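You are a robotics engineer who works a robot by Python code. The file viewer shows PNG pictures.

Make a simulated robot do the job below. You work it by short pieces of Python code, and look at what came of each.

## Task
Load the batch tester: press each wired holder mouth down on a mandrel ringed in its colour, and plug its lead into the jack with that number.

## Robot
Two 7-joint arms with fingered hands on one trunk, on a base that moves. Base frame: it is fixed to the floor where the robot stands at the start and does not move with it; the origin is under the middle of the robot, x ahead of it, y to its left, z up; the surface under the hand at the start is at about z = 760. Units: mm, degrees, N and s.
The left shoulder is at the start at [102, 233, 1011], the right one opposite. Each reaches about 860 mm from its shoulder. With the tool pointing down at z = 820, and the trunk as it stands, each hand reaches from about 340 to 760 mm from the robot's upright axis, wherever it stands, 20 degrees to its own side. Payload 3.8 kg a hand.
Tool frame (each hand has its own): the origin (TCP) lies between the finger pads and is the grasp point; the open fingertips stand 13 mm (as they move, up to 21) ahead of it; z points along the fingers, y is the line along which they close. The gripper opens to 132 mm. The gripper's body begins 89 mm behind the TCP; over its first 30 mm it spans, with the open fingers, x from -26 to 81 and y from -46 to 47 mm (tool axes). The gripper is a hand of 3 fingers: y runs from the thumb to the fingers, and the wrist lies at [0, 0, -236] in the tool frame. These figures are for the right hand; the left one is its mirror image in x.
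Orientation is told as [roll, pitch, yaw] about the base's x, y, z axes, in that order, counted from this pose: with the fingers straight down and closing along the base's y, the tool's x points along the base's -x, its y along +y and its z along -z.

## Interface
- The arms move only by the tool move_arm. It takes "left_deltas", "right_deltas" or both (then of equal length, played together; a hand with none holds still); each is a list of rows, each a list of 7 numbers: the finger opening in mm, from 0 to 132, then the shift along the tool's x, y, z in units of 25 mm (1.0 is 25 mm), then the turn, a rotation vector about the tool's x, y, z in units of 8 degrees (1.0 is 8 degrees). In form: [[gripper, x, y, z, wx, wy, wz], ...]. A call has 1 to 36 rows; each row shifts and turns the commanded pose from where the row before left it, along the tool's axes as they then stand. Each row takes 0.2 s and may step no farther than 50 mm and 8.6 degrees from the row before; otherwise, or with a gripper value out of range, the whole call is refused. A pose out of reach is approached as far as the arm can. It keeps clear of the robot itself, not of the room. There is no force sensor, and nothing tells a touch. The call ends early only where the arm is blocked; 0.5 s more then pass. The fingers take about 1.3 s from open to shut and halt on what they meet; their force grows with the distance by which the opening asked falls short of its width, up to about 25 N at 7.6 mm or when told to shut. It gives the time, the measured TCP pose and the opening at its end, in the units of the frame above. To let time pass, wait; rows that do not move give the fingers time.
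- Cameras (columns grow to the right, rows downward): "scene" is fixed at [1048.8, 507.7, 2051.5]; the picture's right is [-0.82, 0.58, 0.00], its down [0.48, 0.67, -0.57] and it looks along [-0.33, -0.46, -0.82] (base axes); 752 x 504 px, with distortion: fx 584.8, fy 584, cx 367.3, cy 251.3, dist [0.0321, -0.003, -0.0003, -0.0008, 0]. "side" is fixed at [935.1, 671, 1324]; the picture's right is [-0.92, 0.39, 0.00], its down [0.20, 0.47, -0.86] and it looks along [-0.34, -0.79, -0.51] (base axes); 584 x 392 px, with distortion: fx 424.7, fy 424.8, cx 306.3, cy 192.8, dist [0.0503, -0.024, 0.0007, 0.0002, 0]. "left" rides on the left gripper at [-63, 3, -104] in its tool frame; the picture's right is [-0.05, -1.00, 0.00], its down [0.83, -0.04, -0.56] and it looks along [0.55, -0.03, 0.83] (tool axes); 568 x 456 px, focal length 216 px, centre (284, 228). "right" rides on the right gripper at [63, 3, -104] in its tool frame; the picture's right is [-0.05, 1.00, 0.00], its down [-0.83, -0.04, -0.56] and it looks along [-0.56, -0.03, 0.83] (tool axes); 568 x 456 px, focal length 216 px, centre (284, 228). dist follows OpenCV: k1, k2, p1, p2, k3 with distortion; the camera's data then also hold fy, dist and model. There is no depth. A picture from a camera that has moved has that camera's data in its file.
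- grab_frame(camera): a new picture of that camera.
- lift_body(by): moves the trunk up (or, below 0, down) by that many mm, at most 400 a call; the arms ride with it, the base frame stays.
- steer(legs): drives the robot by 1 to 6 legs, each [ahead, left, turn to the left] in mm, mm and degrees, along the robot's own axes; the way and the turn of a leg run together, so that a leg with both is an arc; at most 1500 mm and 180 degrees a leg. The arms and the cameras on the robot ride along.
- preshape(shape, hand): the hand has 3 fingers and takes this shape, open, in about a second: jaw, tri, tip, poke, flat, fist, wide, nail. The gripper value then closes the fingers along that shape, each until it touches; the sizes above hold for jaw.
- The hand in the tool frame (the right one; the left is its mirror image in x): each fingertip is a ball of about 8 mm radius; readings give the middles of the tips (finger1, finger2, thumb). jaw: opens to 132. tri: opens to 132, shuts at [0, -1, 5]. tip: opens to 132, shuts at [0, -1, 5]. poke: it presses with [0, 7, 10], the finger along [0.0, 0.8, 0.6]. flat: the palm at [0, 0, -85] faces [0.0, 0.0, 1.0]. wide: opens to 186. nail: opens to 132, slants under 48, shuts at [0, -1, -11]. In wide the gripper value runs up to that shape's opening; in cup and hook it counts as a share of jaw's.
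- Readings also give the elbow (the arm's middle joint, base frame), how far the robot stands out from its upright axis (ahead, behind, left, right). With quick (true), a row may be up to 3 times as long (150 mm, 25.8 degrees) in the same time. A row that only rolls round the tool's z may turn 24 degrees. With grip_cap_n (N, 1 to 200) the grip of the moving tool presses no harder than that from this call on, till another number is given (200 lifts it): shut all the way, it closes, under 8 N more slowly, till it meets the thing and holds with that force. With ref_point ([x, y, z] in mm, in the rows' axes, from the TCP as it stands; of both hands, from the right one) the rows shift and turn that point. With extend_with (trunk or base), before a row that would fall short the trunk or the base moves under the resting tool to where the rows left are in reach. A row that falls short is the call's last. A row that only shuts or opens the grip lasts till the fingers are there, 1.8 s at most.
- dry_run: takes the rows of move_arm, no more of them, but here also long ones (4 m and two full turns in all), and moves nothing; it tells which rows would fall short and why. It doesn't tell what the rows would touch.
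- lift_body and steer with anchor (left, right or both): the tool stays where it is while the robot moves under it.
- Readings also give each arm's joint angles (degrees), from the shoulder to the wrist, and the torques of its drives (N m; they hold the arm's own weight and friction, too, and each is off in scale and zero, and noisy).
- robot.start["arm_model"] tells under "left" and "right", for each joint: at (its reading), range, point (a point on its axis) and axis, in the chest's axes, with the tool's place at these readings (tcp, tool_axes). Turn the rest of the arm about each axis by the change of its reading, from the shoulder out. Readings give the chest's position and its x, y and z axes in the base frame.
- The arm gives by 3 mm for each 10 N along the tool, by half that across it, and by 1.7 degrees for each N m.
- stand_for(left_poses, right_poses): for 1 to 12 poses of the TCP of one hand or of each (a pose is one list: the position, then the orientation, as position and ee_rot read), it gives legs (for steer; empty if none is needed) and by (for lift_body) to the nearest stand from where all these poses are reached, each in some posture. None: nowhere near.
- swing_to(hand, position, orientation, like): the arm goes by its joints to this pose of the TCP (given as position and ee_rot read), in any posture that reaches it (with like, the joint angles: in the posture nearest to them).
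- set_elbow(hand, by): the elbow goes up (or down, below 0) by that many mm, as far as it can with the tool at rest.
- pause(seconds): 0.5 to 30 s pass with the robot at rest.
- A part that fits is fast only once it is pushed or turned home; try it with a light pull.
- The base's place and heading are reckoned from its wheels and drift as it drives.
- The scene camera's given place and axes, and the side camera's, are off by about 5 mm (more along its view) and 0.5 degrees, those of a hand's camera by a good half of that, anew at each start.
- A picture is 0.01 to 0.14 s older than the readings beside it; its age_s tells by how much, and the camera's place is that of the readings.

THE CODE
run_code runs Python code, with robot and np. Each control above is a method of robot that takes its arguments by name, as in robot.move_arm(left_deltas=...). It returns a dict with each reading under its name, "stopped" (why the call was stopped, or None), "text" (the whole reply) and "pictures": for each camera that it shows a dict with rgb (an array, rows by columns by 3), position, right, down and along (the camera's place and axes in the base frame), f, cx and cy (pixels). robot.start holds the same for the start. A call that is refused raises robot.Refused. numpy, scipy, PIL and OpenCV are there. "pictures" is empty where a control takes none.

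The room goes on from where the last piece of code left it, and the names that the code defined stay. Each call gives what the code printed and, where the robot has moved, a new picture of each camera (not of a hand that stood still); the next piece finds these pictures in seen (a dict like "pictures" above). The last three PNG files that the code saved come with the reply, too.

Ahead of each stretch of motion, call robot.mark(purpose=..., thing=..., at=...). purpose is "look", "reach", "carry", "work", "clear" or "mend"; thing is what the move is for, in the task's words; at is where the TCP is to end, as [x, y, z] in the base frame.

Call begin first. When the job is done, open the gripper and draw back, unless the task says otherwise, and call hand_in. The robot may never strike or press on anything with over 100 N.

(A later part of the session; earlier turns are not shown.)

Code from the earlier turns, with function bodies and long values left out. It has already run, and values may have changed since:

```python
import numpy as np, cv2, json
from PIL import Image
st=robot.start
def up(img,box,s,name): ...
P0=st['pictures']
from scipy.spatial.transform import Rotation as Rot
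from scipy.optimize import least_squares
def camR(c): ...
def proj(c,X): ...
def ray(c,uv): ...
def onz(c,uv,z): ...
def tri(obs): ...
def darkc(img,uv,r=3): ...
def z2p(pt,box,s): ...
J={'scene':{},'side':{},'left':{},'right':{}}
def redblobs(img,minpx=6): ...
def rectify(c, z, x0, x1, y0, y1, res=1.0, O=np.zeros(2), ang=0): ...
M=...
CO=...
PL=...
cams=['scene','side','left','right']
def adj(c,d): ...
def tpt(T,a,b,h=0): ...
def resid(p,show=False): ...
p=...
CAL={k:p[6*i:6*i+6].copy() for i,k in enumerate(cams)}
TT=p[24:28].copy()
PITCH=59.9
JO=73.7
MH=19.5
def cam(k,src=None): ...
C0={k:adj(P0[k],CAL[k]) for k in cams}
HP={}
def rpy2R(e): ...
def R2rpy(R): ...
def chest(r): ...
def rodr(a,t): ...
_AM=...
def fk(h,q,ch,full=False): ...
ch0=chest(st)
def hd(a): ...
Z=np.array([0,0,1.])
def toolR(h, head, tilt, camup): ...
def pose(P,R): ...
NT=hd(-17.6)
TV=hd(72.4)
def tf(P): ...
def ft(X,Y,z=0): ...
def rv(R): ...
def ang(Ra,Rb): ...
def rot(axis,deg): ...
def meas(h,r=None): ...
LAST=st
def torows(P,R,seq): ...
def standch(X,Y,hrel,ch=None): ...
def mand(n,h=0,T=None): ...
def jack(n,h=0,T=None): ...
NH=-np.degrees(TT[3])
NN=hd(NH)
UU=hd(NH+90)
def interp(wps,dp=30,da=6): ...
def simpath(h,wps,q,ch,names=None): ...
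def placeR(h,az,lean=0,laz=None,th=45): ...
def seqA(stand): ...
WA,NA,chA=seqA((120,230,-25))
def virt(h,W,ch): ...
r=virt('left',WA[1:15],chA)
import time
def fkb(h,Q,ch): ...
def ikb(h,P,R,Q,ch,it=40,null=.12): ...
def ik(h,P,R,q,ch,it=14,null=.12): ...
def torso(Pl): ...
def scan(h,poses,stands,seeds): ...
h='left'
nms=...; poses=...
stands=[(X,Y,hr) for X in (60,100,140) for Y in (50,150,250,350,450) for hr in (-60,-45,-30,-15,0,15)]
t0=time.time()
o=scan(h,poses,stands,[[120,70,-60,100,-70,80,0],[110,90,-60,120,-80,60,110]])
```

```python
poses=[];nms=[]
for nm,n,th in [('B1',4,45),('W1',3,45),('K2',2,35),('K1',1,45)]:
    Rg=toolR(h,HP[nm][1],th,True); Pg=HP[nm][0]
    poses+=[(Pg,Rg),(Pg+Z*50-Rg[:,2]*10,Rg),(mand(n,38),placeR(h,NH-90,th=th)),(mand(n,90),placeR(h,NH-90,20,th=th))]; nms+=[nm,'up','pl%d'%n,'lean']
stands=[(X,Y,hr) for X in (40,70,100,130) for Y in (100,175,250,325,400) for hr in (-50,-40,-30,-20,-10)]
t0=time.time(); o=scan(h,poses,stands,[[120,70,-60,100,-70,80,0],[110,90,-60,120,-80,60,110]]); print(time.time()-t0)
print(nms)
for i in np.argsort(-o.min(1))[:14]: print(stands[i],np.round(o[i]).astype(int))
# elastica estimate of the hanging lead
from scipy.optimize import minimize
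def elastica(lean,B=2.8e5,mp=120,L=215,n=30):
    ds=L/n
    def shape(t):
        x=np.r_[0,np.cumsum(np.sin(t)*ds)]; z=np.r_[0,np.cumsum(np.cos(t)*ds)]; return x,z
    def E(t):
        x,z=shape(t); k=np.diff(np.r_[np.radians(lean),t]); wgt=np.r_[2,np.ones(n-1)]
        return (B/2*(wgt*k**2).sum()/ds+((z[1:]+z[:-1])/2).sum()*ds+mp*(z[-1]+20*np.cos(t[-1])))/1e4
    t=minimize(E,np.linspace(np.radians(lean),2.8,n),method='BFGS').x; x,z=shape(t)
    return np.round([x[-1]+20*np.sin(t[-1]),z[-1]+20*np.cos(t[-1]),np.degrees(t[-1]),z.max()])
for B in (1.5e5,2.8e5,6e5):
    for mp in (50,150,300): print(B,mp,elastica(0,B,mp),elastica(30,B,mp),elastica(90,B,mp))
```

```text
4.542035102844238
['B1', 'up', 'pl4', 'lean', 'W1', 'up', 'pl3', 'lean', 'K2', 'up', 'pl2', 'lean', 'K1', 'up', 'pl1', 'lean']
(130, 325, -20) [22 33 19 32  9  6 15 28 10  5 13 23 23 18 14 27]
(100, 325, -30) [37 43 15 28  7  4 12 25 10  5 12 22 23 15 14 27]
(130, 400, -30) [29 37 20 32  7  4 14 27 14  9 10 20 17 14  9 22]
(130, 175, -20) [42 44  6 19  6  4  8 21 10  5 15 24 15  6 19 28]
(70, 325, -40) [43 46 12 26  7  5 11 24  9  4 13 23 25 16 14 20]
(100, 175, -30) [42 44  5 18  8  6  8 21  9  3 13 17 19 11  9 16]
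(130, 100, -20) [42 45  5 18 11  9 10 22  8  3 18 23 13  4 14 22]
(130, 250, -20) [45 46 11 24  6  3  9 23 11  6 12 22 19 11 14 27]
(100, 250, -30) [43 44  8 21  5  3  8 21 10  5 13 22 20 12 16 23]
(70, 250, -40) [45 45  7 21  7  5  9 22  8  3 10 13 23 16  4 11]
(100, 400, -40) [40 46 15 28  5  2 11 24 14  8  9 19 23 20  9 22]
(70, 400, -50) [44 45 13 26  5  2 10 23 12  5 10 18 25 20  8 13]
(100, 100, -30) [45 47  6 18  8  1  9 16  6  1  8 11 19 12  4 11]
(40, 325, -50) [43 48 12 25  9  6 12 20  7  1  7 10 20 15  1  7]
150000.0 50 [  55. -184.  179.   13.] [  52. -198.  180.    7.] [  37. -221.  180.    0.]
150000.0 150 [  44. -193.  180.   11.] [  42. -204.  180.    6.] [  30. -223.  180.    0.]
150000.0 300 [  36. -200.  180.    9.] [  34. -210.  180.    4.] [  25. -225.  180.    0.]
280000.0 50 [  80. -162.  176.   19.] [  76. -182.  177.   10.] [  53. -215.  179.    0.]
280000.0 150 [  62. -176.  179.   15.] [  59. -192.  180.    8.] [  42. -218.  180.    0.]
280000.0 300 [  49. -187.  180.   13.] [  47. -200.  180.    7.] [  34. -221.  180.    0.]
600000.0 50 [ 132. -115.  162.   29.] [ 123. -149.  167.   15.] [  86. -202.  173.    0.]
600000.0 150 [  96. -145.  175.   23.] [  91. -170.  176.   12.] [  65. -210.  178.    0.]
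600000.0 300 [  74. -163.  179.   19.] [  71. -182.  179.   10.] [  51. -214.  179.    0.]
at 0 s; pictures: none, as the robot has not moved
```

```python
h='right'; poses=[];nms=[]
for nm,n,th in [('K1',1,45),('K2',2,35),('W1',3,45),('B1',4,45)]:
    Rg=toolR(h,HP[nm][1],th,True); Pg=HP[nm][0]
    poses+=[(Pg,Rg),(Pg+Z*50-Rg[:,2]*10,Rg),(mand(n,38),placeR(h,NH+60,th=th)),(jack(n,20),toolR(h,NH+150,35,False))]; nms+=[nm,'up','pl%d'%n,'jk']
stands=[(X,Y,hr) for X in (60,100,140) for Y in (300,375,450,525,600,675) for hr in (-15,0,15,30,45)]
SR=[[120,70,60,100,70,80,0],[110,90,60,120,80,60,-110],[110,90,60,120,80,60,110]]
t0=time.time(); o=scan(h,poses,stands,SR); print(time.time()-t0)
print(nms)
for i in np.argsort(-o.min(1))[:12]: print(stands[i],np.round(o[i]).astype(int))
poses=[];nms=[]
for nm,n,th in [('K3',5,45),('W2',6,45),('W3',7,45),('B2',8,45),('K4',9,45),('B3',10,45)]:
    Rg=toolR(h,HP[nm][1],th,True); Pg=HP[nm][0]
    poses+=[(Pg,Rg),(mand(n,38),placeR(h,NH+75,th=th)),(jack(n,20),toolR(h,NH+150,35,False))]; nms+=[nm,'pl%d'%n,'jk']
stands=[(X,Y,hr) for X in (0,35,70,105,140) for Y in (-300,-225,-150,-75,0,75) for hr in (-30,-15,0,15,30)]
o=scan(h,poses,stands,SR)
print(nms)
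for i in np.argsort(-o.min(1))[:10]: print(stands[i],np.round(o[i]).astype(int))
print()
for i in np.argsort(-o[:,:6].min(1))[:6]: print(stands[i],np.round(o[i]).astype(int))
print()
for i in np.argsort(-o[:,6:].min(1))[:6]: print(stands[i],np.round(o[i]).astype(int))
```

```text
7.091168403625488
['K1', 'up', 'pl1', 'jk', 'K2', 'up', 'pl2', 'jk', 'W1', 'up', 'pl3', 'jk', 'B1', 'up', 'pl4', 'jk']
(100, 600, 30) [16 13 10 15  8  4  8 14  7  4 10 13 23 24  6 10]
(140, 600, 15) [17 14  3 12  6  2 14 13  4  4 15 13 22 24 13 11]
(140, 675, 15) [16 13 16 12  6  2 11 11  9  7 13  8 25 26 11  2]
(60, 525, 45) [22 14  8 17 10  4  4 16  8  6  6 14 25 25  1 11]
(140, 675, 30) [20 18 11 16 15 10  2 15  4  1  4 12 16 17  1  4]
(60, 525, 30) [15 11  4 12  0 -1 12 13  6  6 14 13 29 30 12 11]
(60, 450, 30) [15 15 -2 12  2 -1  0 13  0  0  6 14 27 29 14 14]
(100, 525, 30) [14 13 -2 15  7  4  8 16  6  5 13 16 21 24 10 15]
(100, 525, 15) [19 16  0  9  0 -3  5 10  0  0 12 11 28 28 16 11]
(100, 600, 15) [15 12  9  9  0 -3 15  9  4  2 16  9 15 29 15  6]
(60, 600, 30) [14 11 15 11  0 -3 10 10 12 11 12  8 -3 15  8  1]
(100, 675, 30) [18 16 13 12  6  2  4 10 11  8  6  5  6 25  2 -4]
['K3', 'pl5', 'jk', 'W2', 'pl6', 'jk', 'W3', 'pl7', 'jk', 'B2', 'pl8', 'jk', 'K4', 'pl9', 'jk', 'B3', 'pl10', 'jk']
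(140, 0, 0) [  0   5  -2  -8  -5  27   1  -8  24   9 -10   5   1 -12   9   1  -9  11]
(70, -75, 15) [ 38   5  23  -7   2  23   0   1  23  -7  -7  22   0 -11   9   0 -12  11]
(35, -75, 30) [ 48   0   8  -9   2   9  26  -6  10  14 -12  12  38 -13  14   2 -12  16]
(35, -75, 15) [ 41   6  21 -14   1  22   0   8  21 -13   1   8   0  -3   9   0  -5  10]
(0, -150, 30) [ 42   0   8 -10   0   8   0   0   9 -14   0  10  37  -7  11   0 -10  13]
(70, 0, 15) [ 47   0  22 -15   2  22   2  -4   8  14  -8  10  45  -8  11   3  -7  14]
(105, 0, 15) [ 41   4  24  -7  -7   8   3 -12   9  15 -15  10   3 -15  13   4 -12  15]
(140, -75, 0) [  0   8  -6  11   3  -7   0  -6  -4  -8 -11  27   0 -13  23  -3 -15   8]
(105, 0, 0) [ 34   6  25 -16   1  22   0   2  22  -7  -3   7   1  -4  20   1  -3   9]
(70, -150, 15) [ 30   7  24  -1   6  24   0   3  24 -16   1   8   0  -9   8  -6 -14  23]

(70, -300, 30) [ 28  25  25  41  24  25  -7   7  26 -26   1  27   0  -3   9 -25 -16  10]
(70, -225, 30) [ 33  25  25  45   5  25   0   1   9 -11  -7   9   0 -16  10 -18 -23  11]
(70, -150, 30) [ 40  11  22  44   4   9   0  -6   9  -1 -15  10   0 -22  12  -6 -25  14]
(70, -225, 15) [ 25   4  23  31   7  26   0   7  25 -25   3  25   0   0  25 -14 -11   8]
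(35, -225, 30) [ 39   6  23  34   0  10   0   4   9 -17   2   9   0  -9  10 -12 -16  11]
(105, -225, 15) [  0   6  29  40   9  30 -16   8  30 -21 -21  26   0 -12  26 -21 -21   6]

(0, 75, 30) [ -4   5  10 -38   1  11  22   1  13  27   2  14  28   8  16  22  14  16]
(105, 75, 0) [ 36   0  22 -26   4   6   5   0  20   9   0   8   3   1   9   5   2  11]
(35, 75, 15) [ -1   0   6 -33   0   7  40   1   9  -1   3  10  46   3  12   7  10  13]
(0, 0, 30) [ 33   3   9 -26   3  10  30  -1  11  10  -2  13  35  -1  15  28   4  16]
(70, 75, 15) [ 43   3  21 -26  -2   8  38  -5  10  23  -4  12  43  -2  14   8   5  16]
(35, 75, 30) [ 39  -2  11 -31 -10  12  21  -6  14  30  -4  16  25   4  18  21  12  19]
at 0 s; pictures: none, as the robot has not moved
```

```python
def seqR(stand,items,q0=None):
    ch=standch(*stand); h='right'; q=q0 or st['right_joint angles']; W=[fk(h,q,ch)]; N=['start']
    for nm,n,th in items:
        Rg=toolR(h,HP[nm][1],th,True); Pg=HP[nm][0]
        Rp=toolR(h,NH,25,True); Pp=mand(n,-35)+NN*160; Rj=toolR(h,NH+165,35,False)
        W+=[(Pg+Z*50-Rg[:,2]*10,Rg),(Pg,Rg),(Pg+Z*50-Rg[:,2]*10,Rg),(mand(n,170)+NN*110,placeR(h,NH+60,30,th=th)),(mand(n,38),placeR(h,NH+60,th=th)),(mand(n,140)+NN*60-UU*60,toolR(h,NH-90,0,True)),(Pp,Rp),(jack(n,20),Rj),(jack(n,150)+NN*60,toolR(h,NH+165,15,False))]
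        N+=[nm+' pre',nm,nm+' up','stage','place%d'%n,'mid','plug','jack','jack up']
    simpath(h,W,q,ch,N); return W,N,ch
WA,NA,chA=seqR((110,615,27),[('K1',1,45),('K2',2,35),('W1',3,45),('B1',4,45)])
for a,b in [(1,13),(1,19)]:
    try: print(virt('right',WA[a:b],chA)['text'])
    except Exception as e: print(e)
print(onz(C0['right'],(500,322),0),onz(C0['right'],(545,290),0),onz(C0['right'],(560,230),0), proj(C0['scene'],[935,671,1324]),proj(C0['right'],[935,671,1324]))
up(P0['right']['rgb'],(420,180,568,456),4,'b.png')
```

```text
K1 pre [ -3. 133.  12. 104. -27.  90. 127.] err 0.0 elbow(tf) [ 522.  291. 1158.]
   K1 [-16. 134.  18. 104. -29.  82. 125.] err 0.0 elbow(tf) [ 540.  303. 1138.]
   K1 up [ -5. 130.  16. 104. -29.  91. 130.] err 0.0 elbow(tf) [ 523.  282. 1148.]
   stage [ 99. 137. -73.  86. -28.  85.  56.] err 0.0 elbow(tf) [ 368.  165. 1135.]
   place1 [ 77. 146. -88. 128. -43.  10.  49.] err 189.7 elbow(tf) [ 339.  191. 1187.]
   mid [113. 139. -70. 106. -67. 102.  39.] err 138.5 elbow(tf) [ 353.  152. 1111.]
   plug [  96.  130.  -88.  120. -103.   49.  -25.] err 0.0 elbow(tf) [ 409.  169. 1118.]
   jack [ 91. 115. -79.  81. -45. 101. -48.] err 0.0 elbow(tf) [ 484.  196. 1088.]
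   jack up [ 80. 115. -38.  73. -62. 114. -40.] err 0.0 elbow(tf) [ 484.  203. 1106.]
   K2 pre [-51. 146.  29.  27. -25. 114.  87.] err 0.2 elbow(tf) [ 588.  370. 1059.]
   K2 [-56. 146.  31.  33. -24. 106.  89.] err 0.0 elbow(tf) [ 589.  365. 1044.]
   K2 up [-51. 146.  29.  27. -25. 114.  87.] err 0.0 elbow(tf) [ 588.  370. 1059.]
   stage [-29.  77.  88.  81. -52.  98.  69.] err 0.0 elbow(tf) [ 357.  116. 1009.]
   place2 [-24.  32.  80. 124. -66.  76.  46.] err 0.0 elbow(tf) [164. 159. 861.]
   mid [-52.  79. 102.  98. -75. 110.  34.] err 0.0 elbow(tf) [ 343.  121. 1075.]
   plug [ -30.   77.   58.  113. -109.   72.  -41.] err 0.0 elbow(tf) [359. 116. 995.]
   jack [-35. 101.  54.  70. -53. 109. -52.] err 0.0 elbow(tf) [ 462.  171. 1061.]
   jack up [-66. 101. 108.  68. -69. 114. -47.] err 16.2 elbow(tf) [ 456.  179. 1100.]
   W1 pre [ -28.   93.   57.  135. -131.   69.  -11.] err 0.0 elbow(tf) [ 434.  149. 1038.]
   W1 [ -27.   97.   43.  133. -142.   62.   -2.] err 0.0 elbow(tf) [ 450.  159. 1041.]
   W1 up [ -23.   92.   53.  135. -130.   71.  -13.] err 0.0 elbow(tf) [ 434.  148. 1028.]
   stage [-44.  83.  93.  63. -50. 108.  55.] err 0.0 elbow(tf) [ 373.  126. 1060.]
   place3 [-32.  38.  83. 115. -65.  81.  42.] err 0.0 elbow(tf) [164. 139. 912.]
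   mid [-54.  75. 101.  92. -78. 110.  23.] err 0.0 elbow(tf) [ 320.  117. 1077.]
   plug [ -30.   70.   62.  109. -108.   72.  -53.] err 0.0 elbow(tf) [325. 110. 977.]
   jack [-40.  99.  56.  63. -56. 112. -62.] err 0.0 elbow(tf) [ 450.  163. 1060.]
   jack up [-66.  97. 104.  63. -71. 114. -57.] err 22.5 elbow(tf) [ 437.  167. 1101.]
   B1 pre [ -56.  130.   46.   36.  -25.   32. -112.] err 0.0 elbow(tf) [ 559.  285. 1059.]
   B1 [ -66.  143.   13.   26.   36.   33. -136.] err 0.2 elbow(tf) [ 580.  327. 1017.]
   B1 up [ -46.  138.    8.   37.   20.   31. -130.] err 0.0 elbow(tf) [ 570.  315. 1073.]
   stage [ 54. 133. -90.  46.  11. 108.  10.] err 0.0 elbow(tf) [ 426.  203. 1165.]
   place4 [  37.  143. -116.  103.   51.   79.  -62.] err 0.0 elbow(tf) [ 410.  244. 1218.]
   mid [ -59.  146. -100.   77.   84.  114.  -81.] err 24.2 elbow(tf) [ 574.  329. 1072.]
   plug [  85.  141. -100.  104.  -68.   29.  -73.] err 90.0 elbow(tf) [ 353.  172. 1155.]
   jack [ 69. 118. -82.  57. -40. 106. -83.] err 0.0 elbow(tf) [ 470.  191. 1100.]
   jack up [ 55. 127. -53.  50. -46. 108. -81.] err 0.0 elbow(tf) [ 452.  209. 1152.]
right hand would fall short: row 9, 10 (row 9: joint 1, 6 at its end (1 is at the shoulder); short by 10.0 mm and 1.0 degrees; another posture of the arm reaches the last pose; with extend_with the robot looks for a place from which the rows are in reach)
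right fingertips at the last pose, as now bent (base frame): [[470.0, -457.0, 841.0], [487.0, -466.0, 827.0], [412.0, -595.0, 835.0]]
right hand would fall short: row 9, 10, 18 (row 9: joint 1, 6 at its end (1 is at the shoulder); short by 10.0 mm and 1.0 degrees; another posture of the arm reaches the last pose; with extend_with the robot looks for a place from which the rows are in reach)
right fingertips at the last pose, as now bent (base frame): [[296.0, -656.0, 951.0], [283.0, -637.0, 958.0], [412.0, -561.0, 956.0]]
[2153.82 1671.75    0.  ] [1729.3  1817.46    0.  ] [1132.56 1557.18    0.  ] [[570.18 749.35]] [[1176.45  835.72]]
at 0 s; pictures: scene, side, b.png
```

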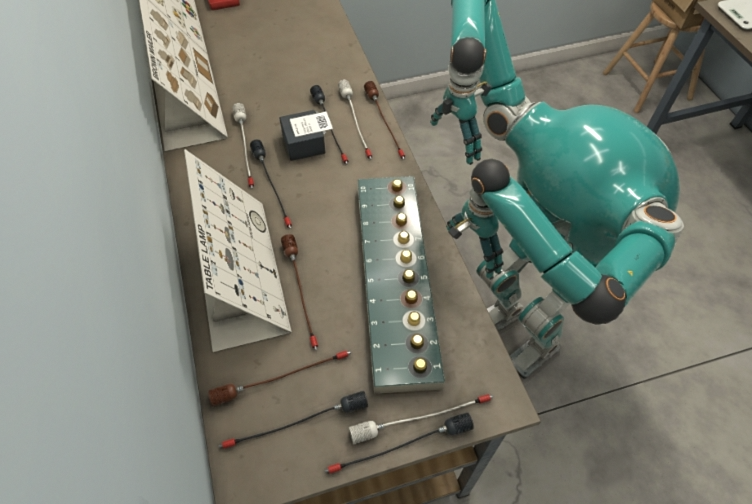

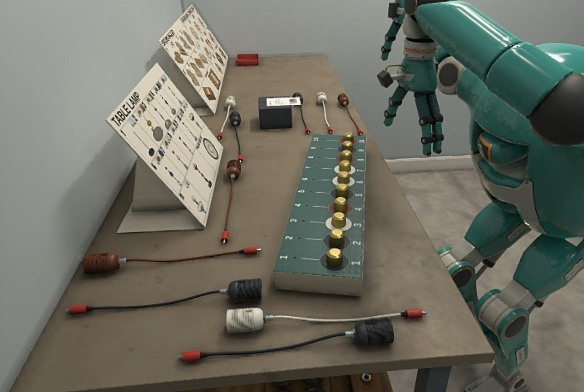

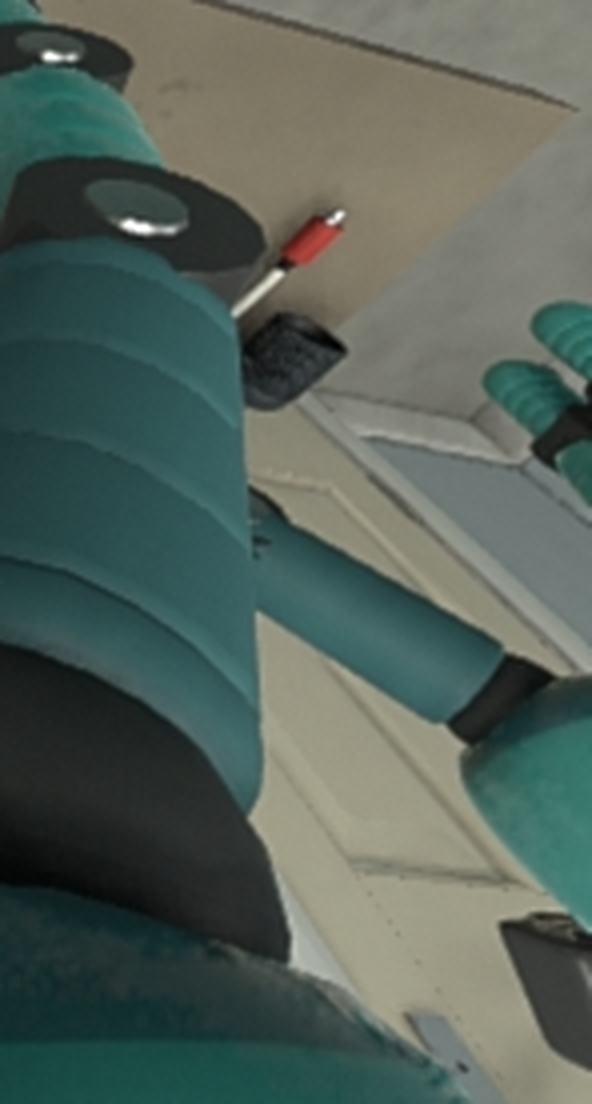

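```python
RNG0={k:_AM[k]['rng'].copy() for k in _AM}
_AM['right']['rng'][1,1]=100
def tdist(X,Y): return np.hypot(max(361-X,0),max(Y-505,0))
h='right'; poses=[];nms=[]
for nm,n,th in [('K1',1,45),('K2',2,40),('W1',3,45),('B1',4,45)]:
    Rg=toolR(h,HP[nm][1],th,True); Pg=HP[nm][0]
    poses+=[(Pg,Rg),(Pg+Z*50-Rg[:,2]*10,Rg),(mand(n,38),placeR(h,NH+50,th=th)),(jack(n,20),toolR(h,NH+165,30,False))]; nms+=[nm,'up','pl%d'%n,'jk']
stands=[(X,Y,hr) for X in (90,130,170,210,250,300,350,400) for Y in (450,520,590,640,690,740,790) for hr in (-45,-30,-15,0,15) if 225<tdist(X,Y)<330]
SR=[[120,60,-60,100,-70,80,0],[100,60,-60,120,-80,60,110],[130,50,-90,60,-40,100,110]]
print(len(stands)); o=scan(h,poses,stands,SR)
print(nms)
for i in np.argsort(-o.min(1))[:14]: print(stands[i],round(tdist(*stands[i][:2])),np.round(o[i]).astype(int))
```

```text
125
['K1', 'up', 'pl1', 'jk', 'K2', 'up', 'pl2', 'jk', 'W1', 'up', 'pl3', 'jk', 'B1', 'up', 'pl4', 'jk']
(170, 640, 15) 234 [11  9  1  3  6  1 10  1  4  2 20  1 14 10 31  1]
(350, 740, -30) 235 [26 20 13 14  5  1 24 12  5  2 23 10 44 49 20  8]
(250, 790, 15) 306 [ 4  3 23  4  4  0 29  3  3  1 25  1 21 19 24  1]
(350, 790, -30) 285 [21 16 21 12  2  0 25 10  8  6 19  8 24 33 16  4]
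(400, 740, -45) 235 [25 19 16 15  2  0 17 14  8  6 15 12 28 36 13  8]
(210, 690, 0) 239 [24 18  7  8  4  0  0  4  5  4  0  2 32 28 31  1]
(210, 740, 0) 279 [18 14  0  6  1  0  0  4 10  8 32  3 31 31 28  4]
(300, 740, -15) 243 [25 19 11 11  7  2  0  9  2  1 33  7 41 37 29  6]
(300, 790, -15) 291 [20 14 20  9  5  0  0  7  3  5 30  6 37 39 25  4]
(210, 690, 15) 239 [ 1  1  6  3  8  2 17  4  1 -2 28  3 14 15 28  2]
(400, 790, -30) 285 [20 18 19 12  9  5 29 10  1 -2 23  9 48 45 18  7]
(210, 740, 15) 279 [ 3  0 15  2  7  1 28  3  3  2 29  2 19 16 28 -2]
(250, 790, 0) 306 [ 7  5  0  1  5  0  0 -2  8  6 28 -2 27 23 24  2]
(350, 790, -15) 285 [17 16  0  6  9  5  0  4 -1 -2 28  4 30 27 25  5]
at 0 s; pictures: none, as the robot has not moved
```

```python
_AM['right']['rng'][:]=RNG0['right']
robot.mark(purpose='reach',thing='black wired holder',at=[float(v) for v in np.round(HP['K2'][0])])
LAST=robot.steer(legs=[[292,558,0],[236,158,-47.6]])
print(LAST['text'])
```

```text
time: 8.0
left_position: [868.4, 310.5, 984.1]
left_ee_rot: [0.0, 0.0, -49.8]
left_gripper_width: 131.7
left_shape: jaw
left_fingertips: [[-11.9, 73.9, 5.2], [12.3, 73.8, 5.1], [0.5, -74.7, 4.4]]
left_joint angles: [135.5, 48.3, -60.9, 99.6, -68.1, 108.0, -2.6]
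left_joint torques: [15.1, 3.93, 7.02, -1.02, -0.03, -0.03, 0.02]
left_elbow: [1056.0, 522.7, 1116.8]
right_position: [599.5, 256.6, 1054.0]
right_ee_rot: [-0.1, 0.0, -49.9]
right_gripper_width: 131.8
right_shape: jaw
right_fingertips: [[11.6, 73.4, 4.5], [-11.8, 74.5, 5.0], [0.4, -75.8, 3.7]]
right_joint angles: [44.9, 144.9, 27.5, 117.1, -26.4, 92.3, 139.4]
right_joint torques: [3.11, 5.33, 2.72, -4.76, 0.02, 0.02, 0.0]
right_elbow: [304.9, 271.1, 1250.7]
trunk travel left (down, up): [-300.0, 182.0]
robot x, y, heading: [564.6, 629.7, -50.1]
stands out: [526.0, 289.0, 371.0, 504.0]
chest position: [598.9, 583.7, 1001.5]
chest axes: [[0.5442, -0.644, -0.5377], [0.7638, 0.6455, -0.0001], [0.3472, -0.4106, 0.8431]]
at 8 s; pictures: scene, right, left, side
```

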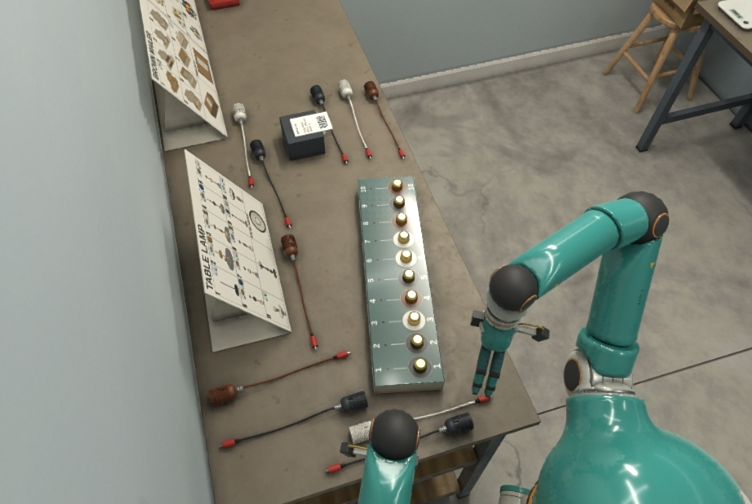

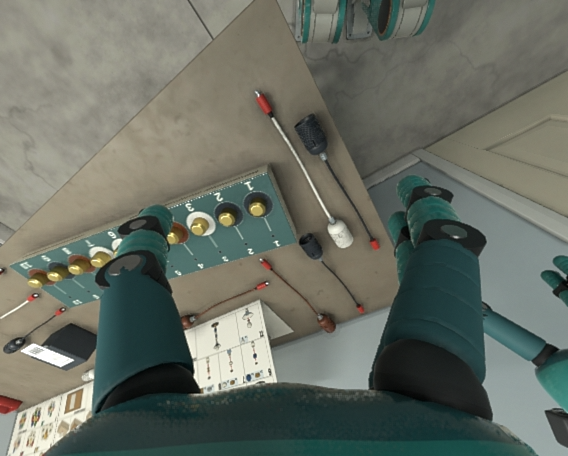

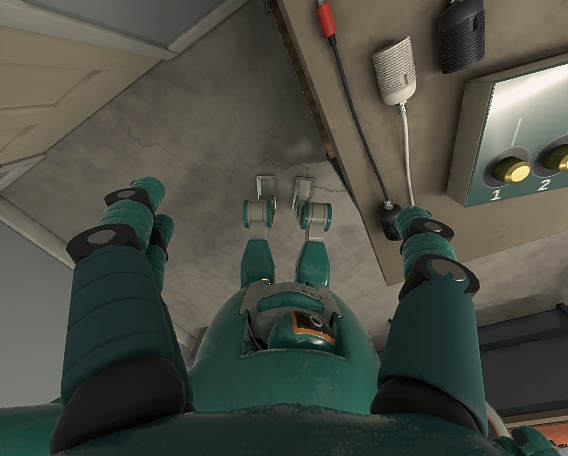

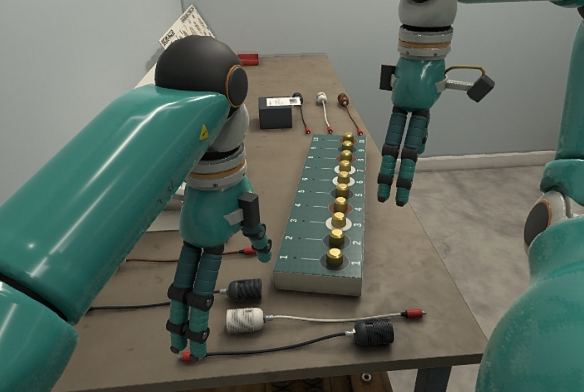

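```python
S1=dict(seen); R1=LAST
def overlay(c,curves,box,s,name,pts=()):
    x0,y0,x1,y1=box
    im=np.array(Image.fromarray(c['rgb'][y0:y1,x0:x1]).resize((int((x1-x0)*s),int((y1-y0)*s)),Image.LANCZOS))
    f=lambda uv:(np.clip((uv-np.array([x0,y0])+.5)*s-.5,-1e4,1e4)*16).astype(np.int32)
    for X,col in curves:
        X=np.atleast_2d(X)
        if (((X-c['position'])@camR(c)[2])<5).any(): continue
        uv=f(proj(c,X))
        if len(uv)==1: cv2.circle(im,tuple(map(int,uv[0])),40,col,1,cv2.LINE_AA,4)
        else: cv2.polylines(im,[uv],False,col,1,cv2.LINE_AA,4)
    for uv in pts: cv2.circle(im,tuple(map(int,f(np.array(uv)))),24,(255,0,255),-1,cv2.LINE_AA,4)
    Image.fromarray(im).save(name)
def circ(C,r,ax=Z,n=48):
    ax=np.array(ax,float); a=np.cross(ax,[.3,.5,.81]); a/=np.linalg.norm(a); b=np.cross(ax,a); t=np.linspace(0,2*np.pi,n+1)
    return C+r*(np.outer(np.cos(t),a)+np.outer(np.sin(t),b))
def testercurves(T):
    cv=[]
    for n in range(1,11):
        cv+=[(circ(mand(n,0,T),26),(255,255,0)),(circ(mand(n,MH,T),9.3),(255,0,0)),(circ(jack(n,0,T),3),(0,255,255))]
    cv.append((np.array([tpt(T,a,b) for a,b in [(307,-51),(307,105.5),(-307,105.5),(-307,-51),(307,-51)]]),(255,255,0)))
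    return cv
overlay(cam('right'),testercurves(TT),(0,80,400,360),4,'a.png')
overlay(cam('left'),testercurves(TT),(300,0,568,260),5,'b.png')
P,R=meas('right')
cv=[(circ(P+R@np.array(t),8,C0['side']['along']),(255,255,0)) for t in LAST['right_fingertips']]+[(cam('right')['position'],(255,0,0)),(P-236*R[:,2],(255,0,0))]
overlay(cam('side'),cv,(340,0,540,230),5,'c.png')
```

```text
at 8 s; pictures: a.png, b.png, c.png
```

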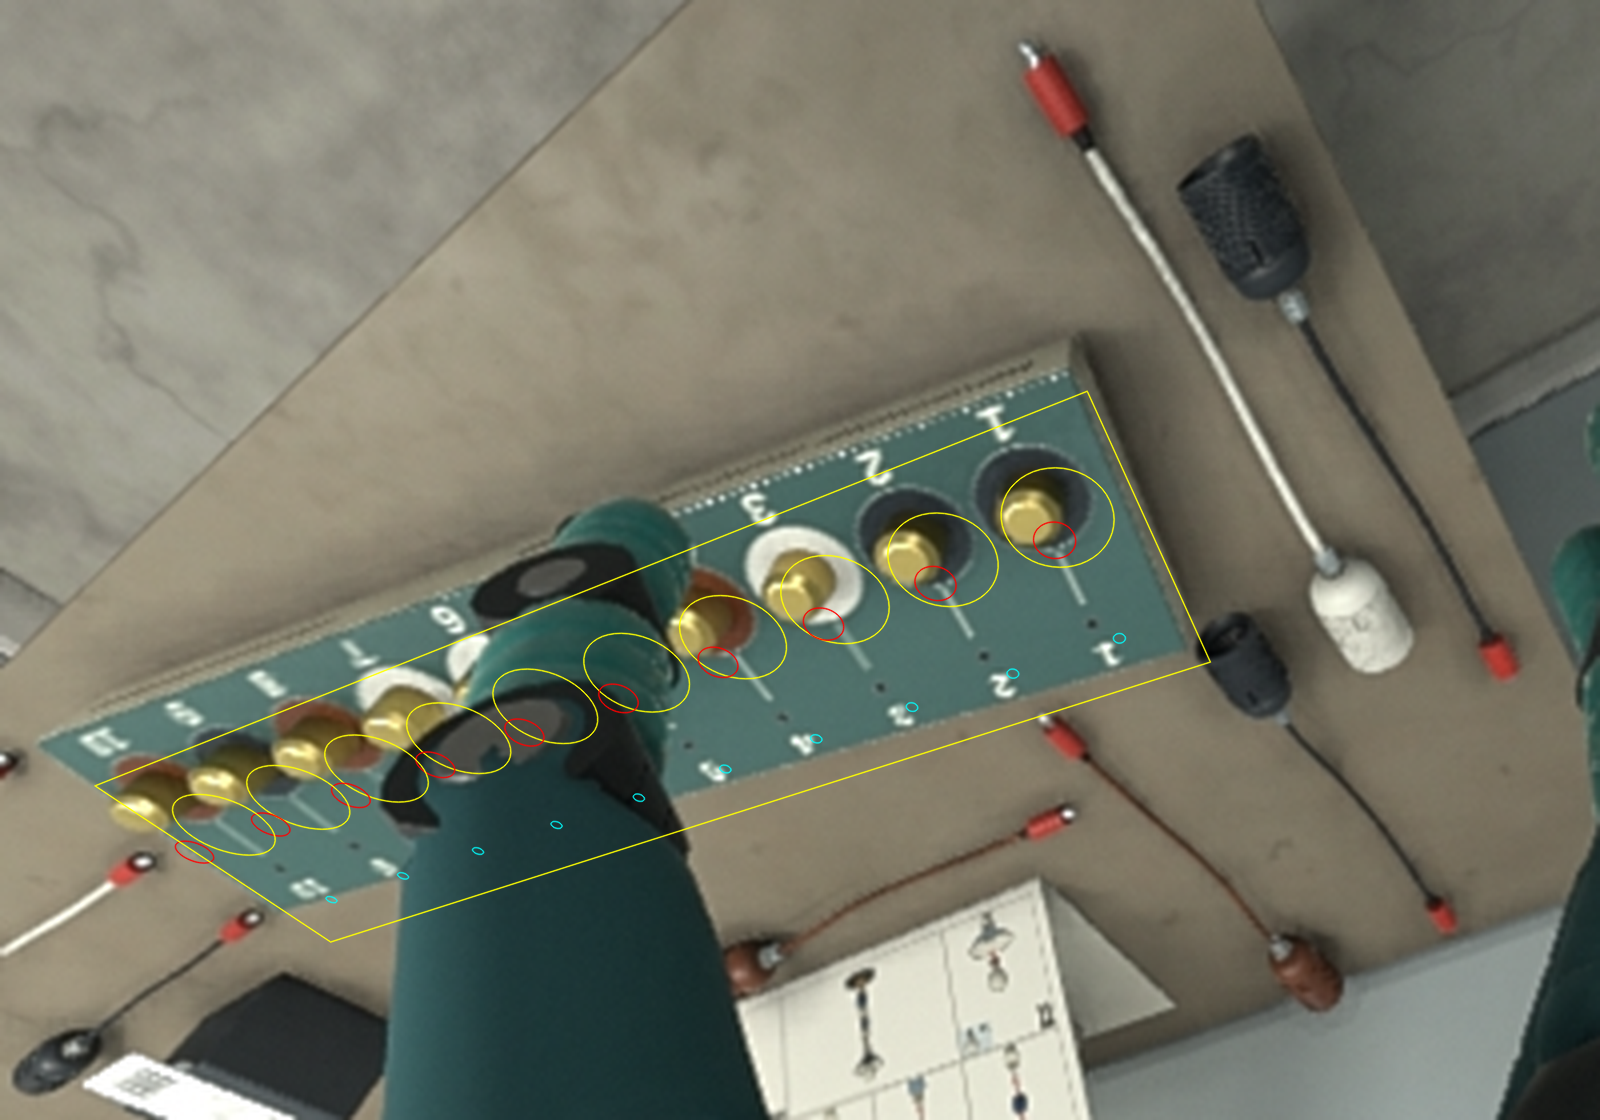

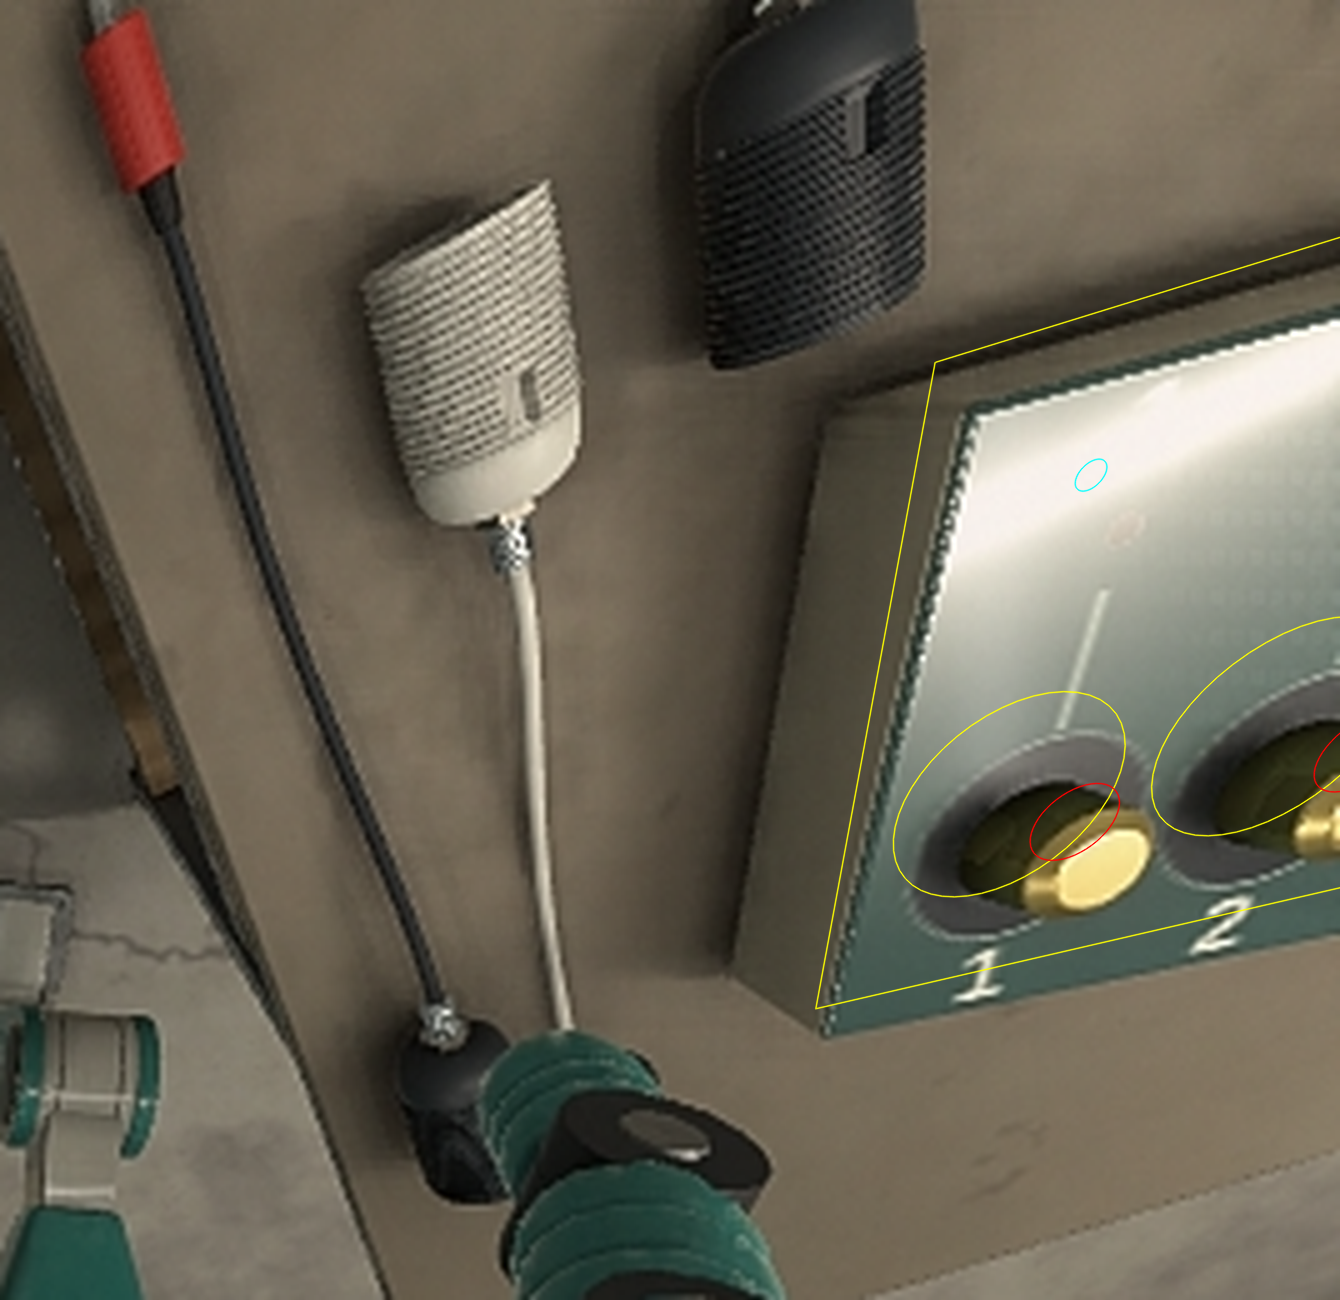

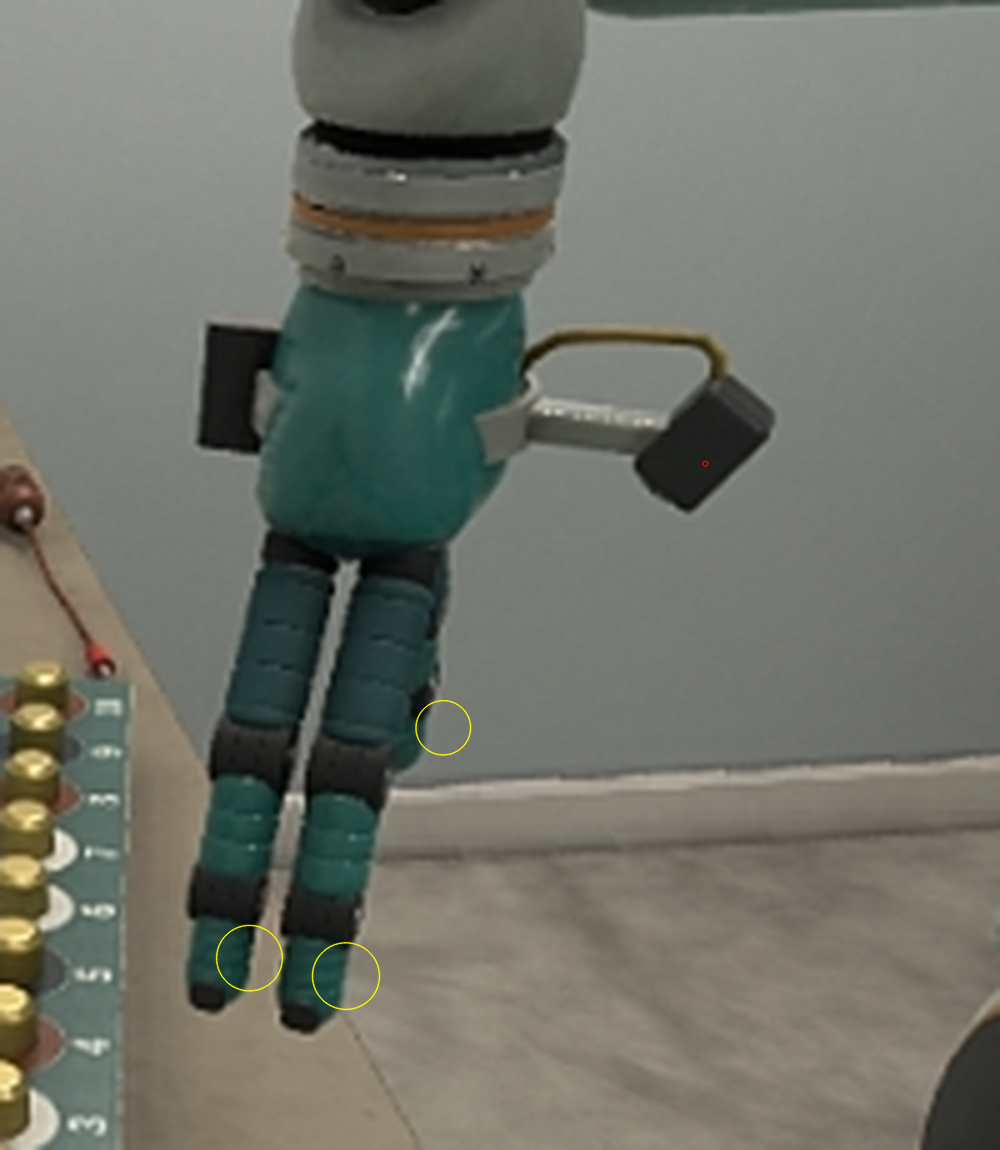

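```python
def drifted(c,D):
    Rz=rot(Z,D[2]); o=dict(c); o['position']=Rz@c['position']+np.array([D[0],D[1],0])
    for k in ('right','down','along'): o[k]=Rz@c[k]
    return o
VIEWS=[]
for k in cams:
    ob=[(('J',n),uv,.3) for n,uv in J[k].items()]+[(('M',n),uv,.4) for n,uv in M[k].items()]+[(('C',n),uv,.7) for n,uv in CO[k].items()]+[(('P',n),np.array(o[k]),.7) for n,o in PL.items() if k in o]
    VIEWS.append((k,P0[k],0,ob))
b=(0,80)
ob=[(('J',n),darkc(S1['right']['rgb'],z2p(q,b,4),3),.3) for n,q in {1:(1092,624),2:(984,656),3:(880,688),4:(782,717),5:(688,745),9:(354,846),10:(280,868)}.items()]
ob+=[(('M',n),z2p(q,b,4),.45) for n,q in {1:(1030,518),2:(906,558),3:(792,597),8:(301,750),9:(217,780),10:(140,808)}.items()]
ob+=[(('C',n),z2p(q,b,4),.8) for n,q in {'n1':(1072,372),'f1':(1186,650),'n10':(40,745)}.items()]
ob+=[(('P',n),z2p(q,b,4),.8) for n,q in {'g':(1056,95),'f':(1065,740),'e':(1045,823),'h':(1441,912),'i':(1498,655),'b':(128,871),'c':(238,927)}.items()]
VIEWS.append(('right',S1['right'],1,ob))
b=(300,0)
VIEWS.append(('left',S1['left'],1,[(('J',1),z2p((1127,530),b,5),.5),(('M',1),z2p((1107,868),b,5),.5),(('C','n1'),z2p((826,1037),b,5),.8),(('C','f1'),z2p((968,408),b,5),.8),(('P','i'),z2p((133,102),b,5),.8)]))
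PLN=list(PL)
def BA(show=False):
    global CAL,TT,DR,PITCH,JO,MH,GEO,NH,NN,UU,PLP,NUI
    ns=max(v[2] for v in VIEWS); hv=[i for i,v in enumerate(VIEWS) if v[0] in('left','right')]
    def unpack(p):
        return p[:24].reshape(4,6),p[24:28],p[28:35],p[35:53].reshape(9,2),np.r_[np.zeros(3),p[53:53+3*ns]].reshape(-1,3),p[53+3*ns:].reshape(-1,6)
    def f(p,show=False):
        cal,T,g,pl,dr,nu=unpack(p); r=[(cal[:2]/np.array([5,5,8,.5,.5,.5])).ravel(),(cal[2:]/np.array([2.5,2.5,2.5,.3,.3,.3])).ravel(),(nu/np.array([.6,.6,.6,.1,.1,.1])).ravel(),[(g[0]-60)/.15]]
        for i,(k,pic,s,ob) in enumerate(VIEWS):
            d=cal[cams.index(k)]+(nu[hv.index(i)] if i in hv else 0); c=adj(pic,d)
            if i in hv: c=drifted(c,dr[s])
            X=[]
            for (t,n),uv,sg in ob:
                if t=='J': X.append(tpt(T,(5.5-n)*g[0],g[1]))
                elif t=='M': X.append(tpt(T,(5.5-n)*g[0],0,g[2]))
                elif t=='R': X.append(tpt(T,(5.5-n)*g[0],0,0))
                elif t=='C': X.append(tpt(T,g[3]*(1 if n[1:]=='1' else -1),g[4] if n[0]=='n' else g[5]))
                elif t=='P': X.append(np.r_[pl[PLN.index(n)],g[6]])
                else: X.append(n)
            e=proj(c,X)-np.array([o[1] for o in ob]); r.append((e/np.array([o[2] for o in ob])[:,None]).ravel())
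            if show: print(i,k,'rms',np.sqrt((e**2).mean()).round(2),[(o[0],ee.round(1)) for o,ee in zip(ob,e) if np.abs(ee).max()>2.5*o[2]])
        return np.concatenate(r)
    p0=np.r_[np.concatenate([CAL[k] for k in cams]),TT,GEO,PLP.ravel(),np.array((DR+[DR[-1]]*5)[1:ns+1]).ravel(),np.zeros(6*len(hv))]
    s=least_squares(f,p0,loss='soft_l1',x_scale='jac'); cal,TT,GEO,PLP,dr,NUI=unpack(s.x); DR=list(dr)
    CAL={k:cal[i] for i,k in enumerate(cams)}; PITCH,JO,MH=GEO[:3]; NH=-np.degrees(TT[3]); NN=hd(NH); UU=hd(NH+90)
    if show: f(s.x,True); print(cal); print('T',TT[:3],NH,'geo',GEO); print('drift',dr)
GEO=p[28:35].copy(); PLP=p[35:].reshape(9,2).copy(); DR=[np.zeros(3)]
BA(True)
def cam(k,src=None,D=None):
    c=adj((src or seen)[k],CAL[k]); return drifted(c,DR[-1] if D is None else D) if k in('left','right') else c
def w_(P,R=None):
    D=DR[-1]; Rz=rot(Z,D[2]); Pw=Rz@np.array(P,float)+np.array([D[0],D[1],0]); return Pw if R is None else (Pw,Rz@R)
def o_(P,R=None):
    D=DR[-1]; Rz=rot(Z,D[2]); Po=Rz.T@(np.array(P,float)-np.array([D[0],D[1],0])); return Po if R is None else (Po,Rz.T@R)
def meas(h='right',r=None):
    r=r or LAST; return w_(np.array(r[h+'_position'],float),rpy2R(r[h+'_ee_rot']))
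def chw(): return w_(*chest(LAST))
print('robot',tf(w_([564.6,629.7,0])),-50.1+DR[-1][2]+17.6)
P,R=meas('right')
cv=[(circ(P+R@np.array(t),8,C0['side']['along']),(255,255,0)) for t in LAST['right_fingertips']]+[(cam('right')['position'],(255,0,0)),(P-236*R[:,2],(255,0,0))]
overlay(cam('side'),cv,(340,0,540,230),4,'c.png')
cv=[(circ(P+R@np.array(t),8,P+R@np.array(t)-cam('right')['position']),(255,255,0)) for t in LAST['right_fingertips']]
overlay(cam('right'),cv+testercurves(TT),(60,100,520,330),3,'a.png')
```

```text
0 scene rms 0.22 []
1 side rms 0.3 []
2 left rms 0.53 []
3 right rms 0.41 []
4 right rms 0.57 [(('M', 8), array([0.1, 2.2])), (('M', 9), array([0.1, 1.6])), (('M', 10), array([-0.6,  1.2]))]
5 left rms 1.08 [(('M', 1), array([-2.6, -0.2]))]
[[-2.52  0.7  -7.12 -0.08  0.57  0.47]
 [ 0.44  3.53  5.45  0.08  0.19 -0.41]
 [-0.1  -0.3   3.78 -0.62 -0.16 -0.26]
 [-0.11  2.08 -2.71 -0.25 -0.07 -0.12]]
T [ 513.65 -100.24  808.23] -30.70078182459005 geo [ 59.96  74.01  19.08 308.53 -50.17 106.35 766.26]
drift [[  0.     0.     0.  ]
 [ 21.66 -24.17   2.11]]
robot [347.08 766.74   0.  ] -30.388196570892553
at 8 s; pictures: c.png, a.png
```

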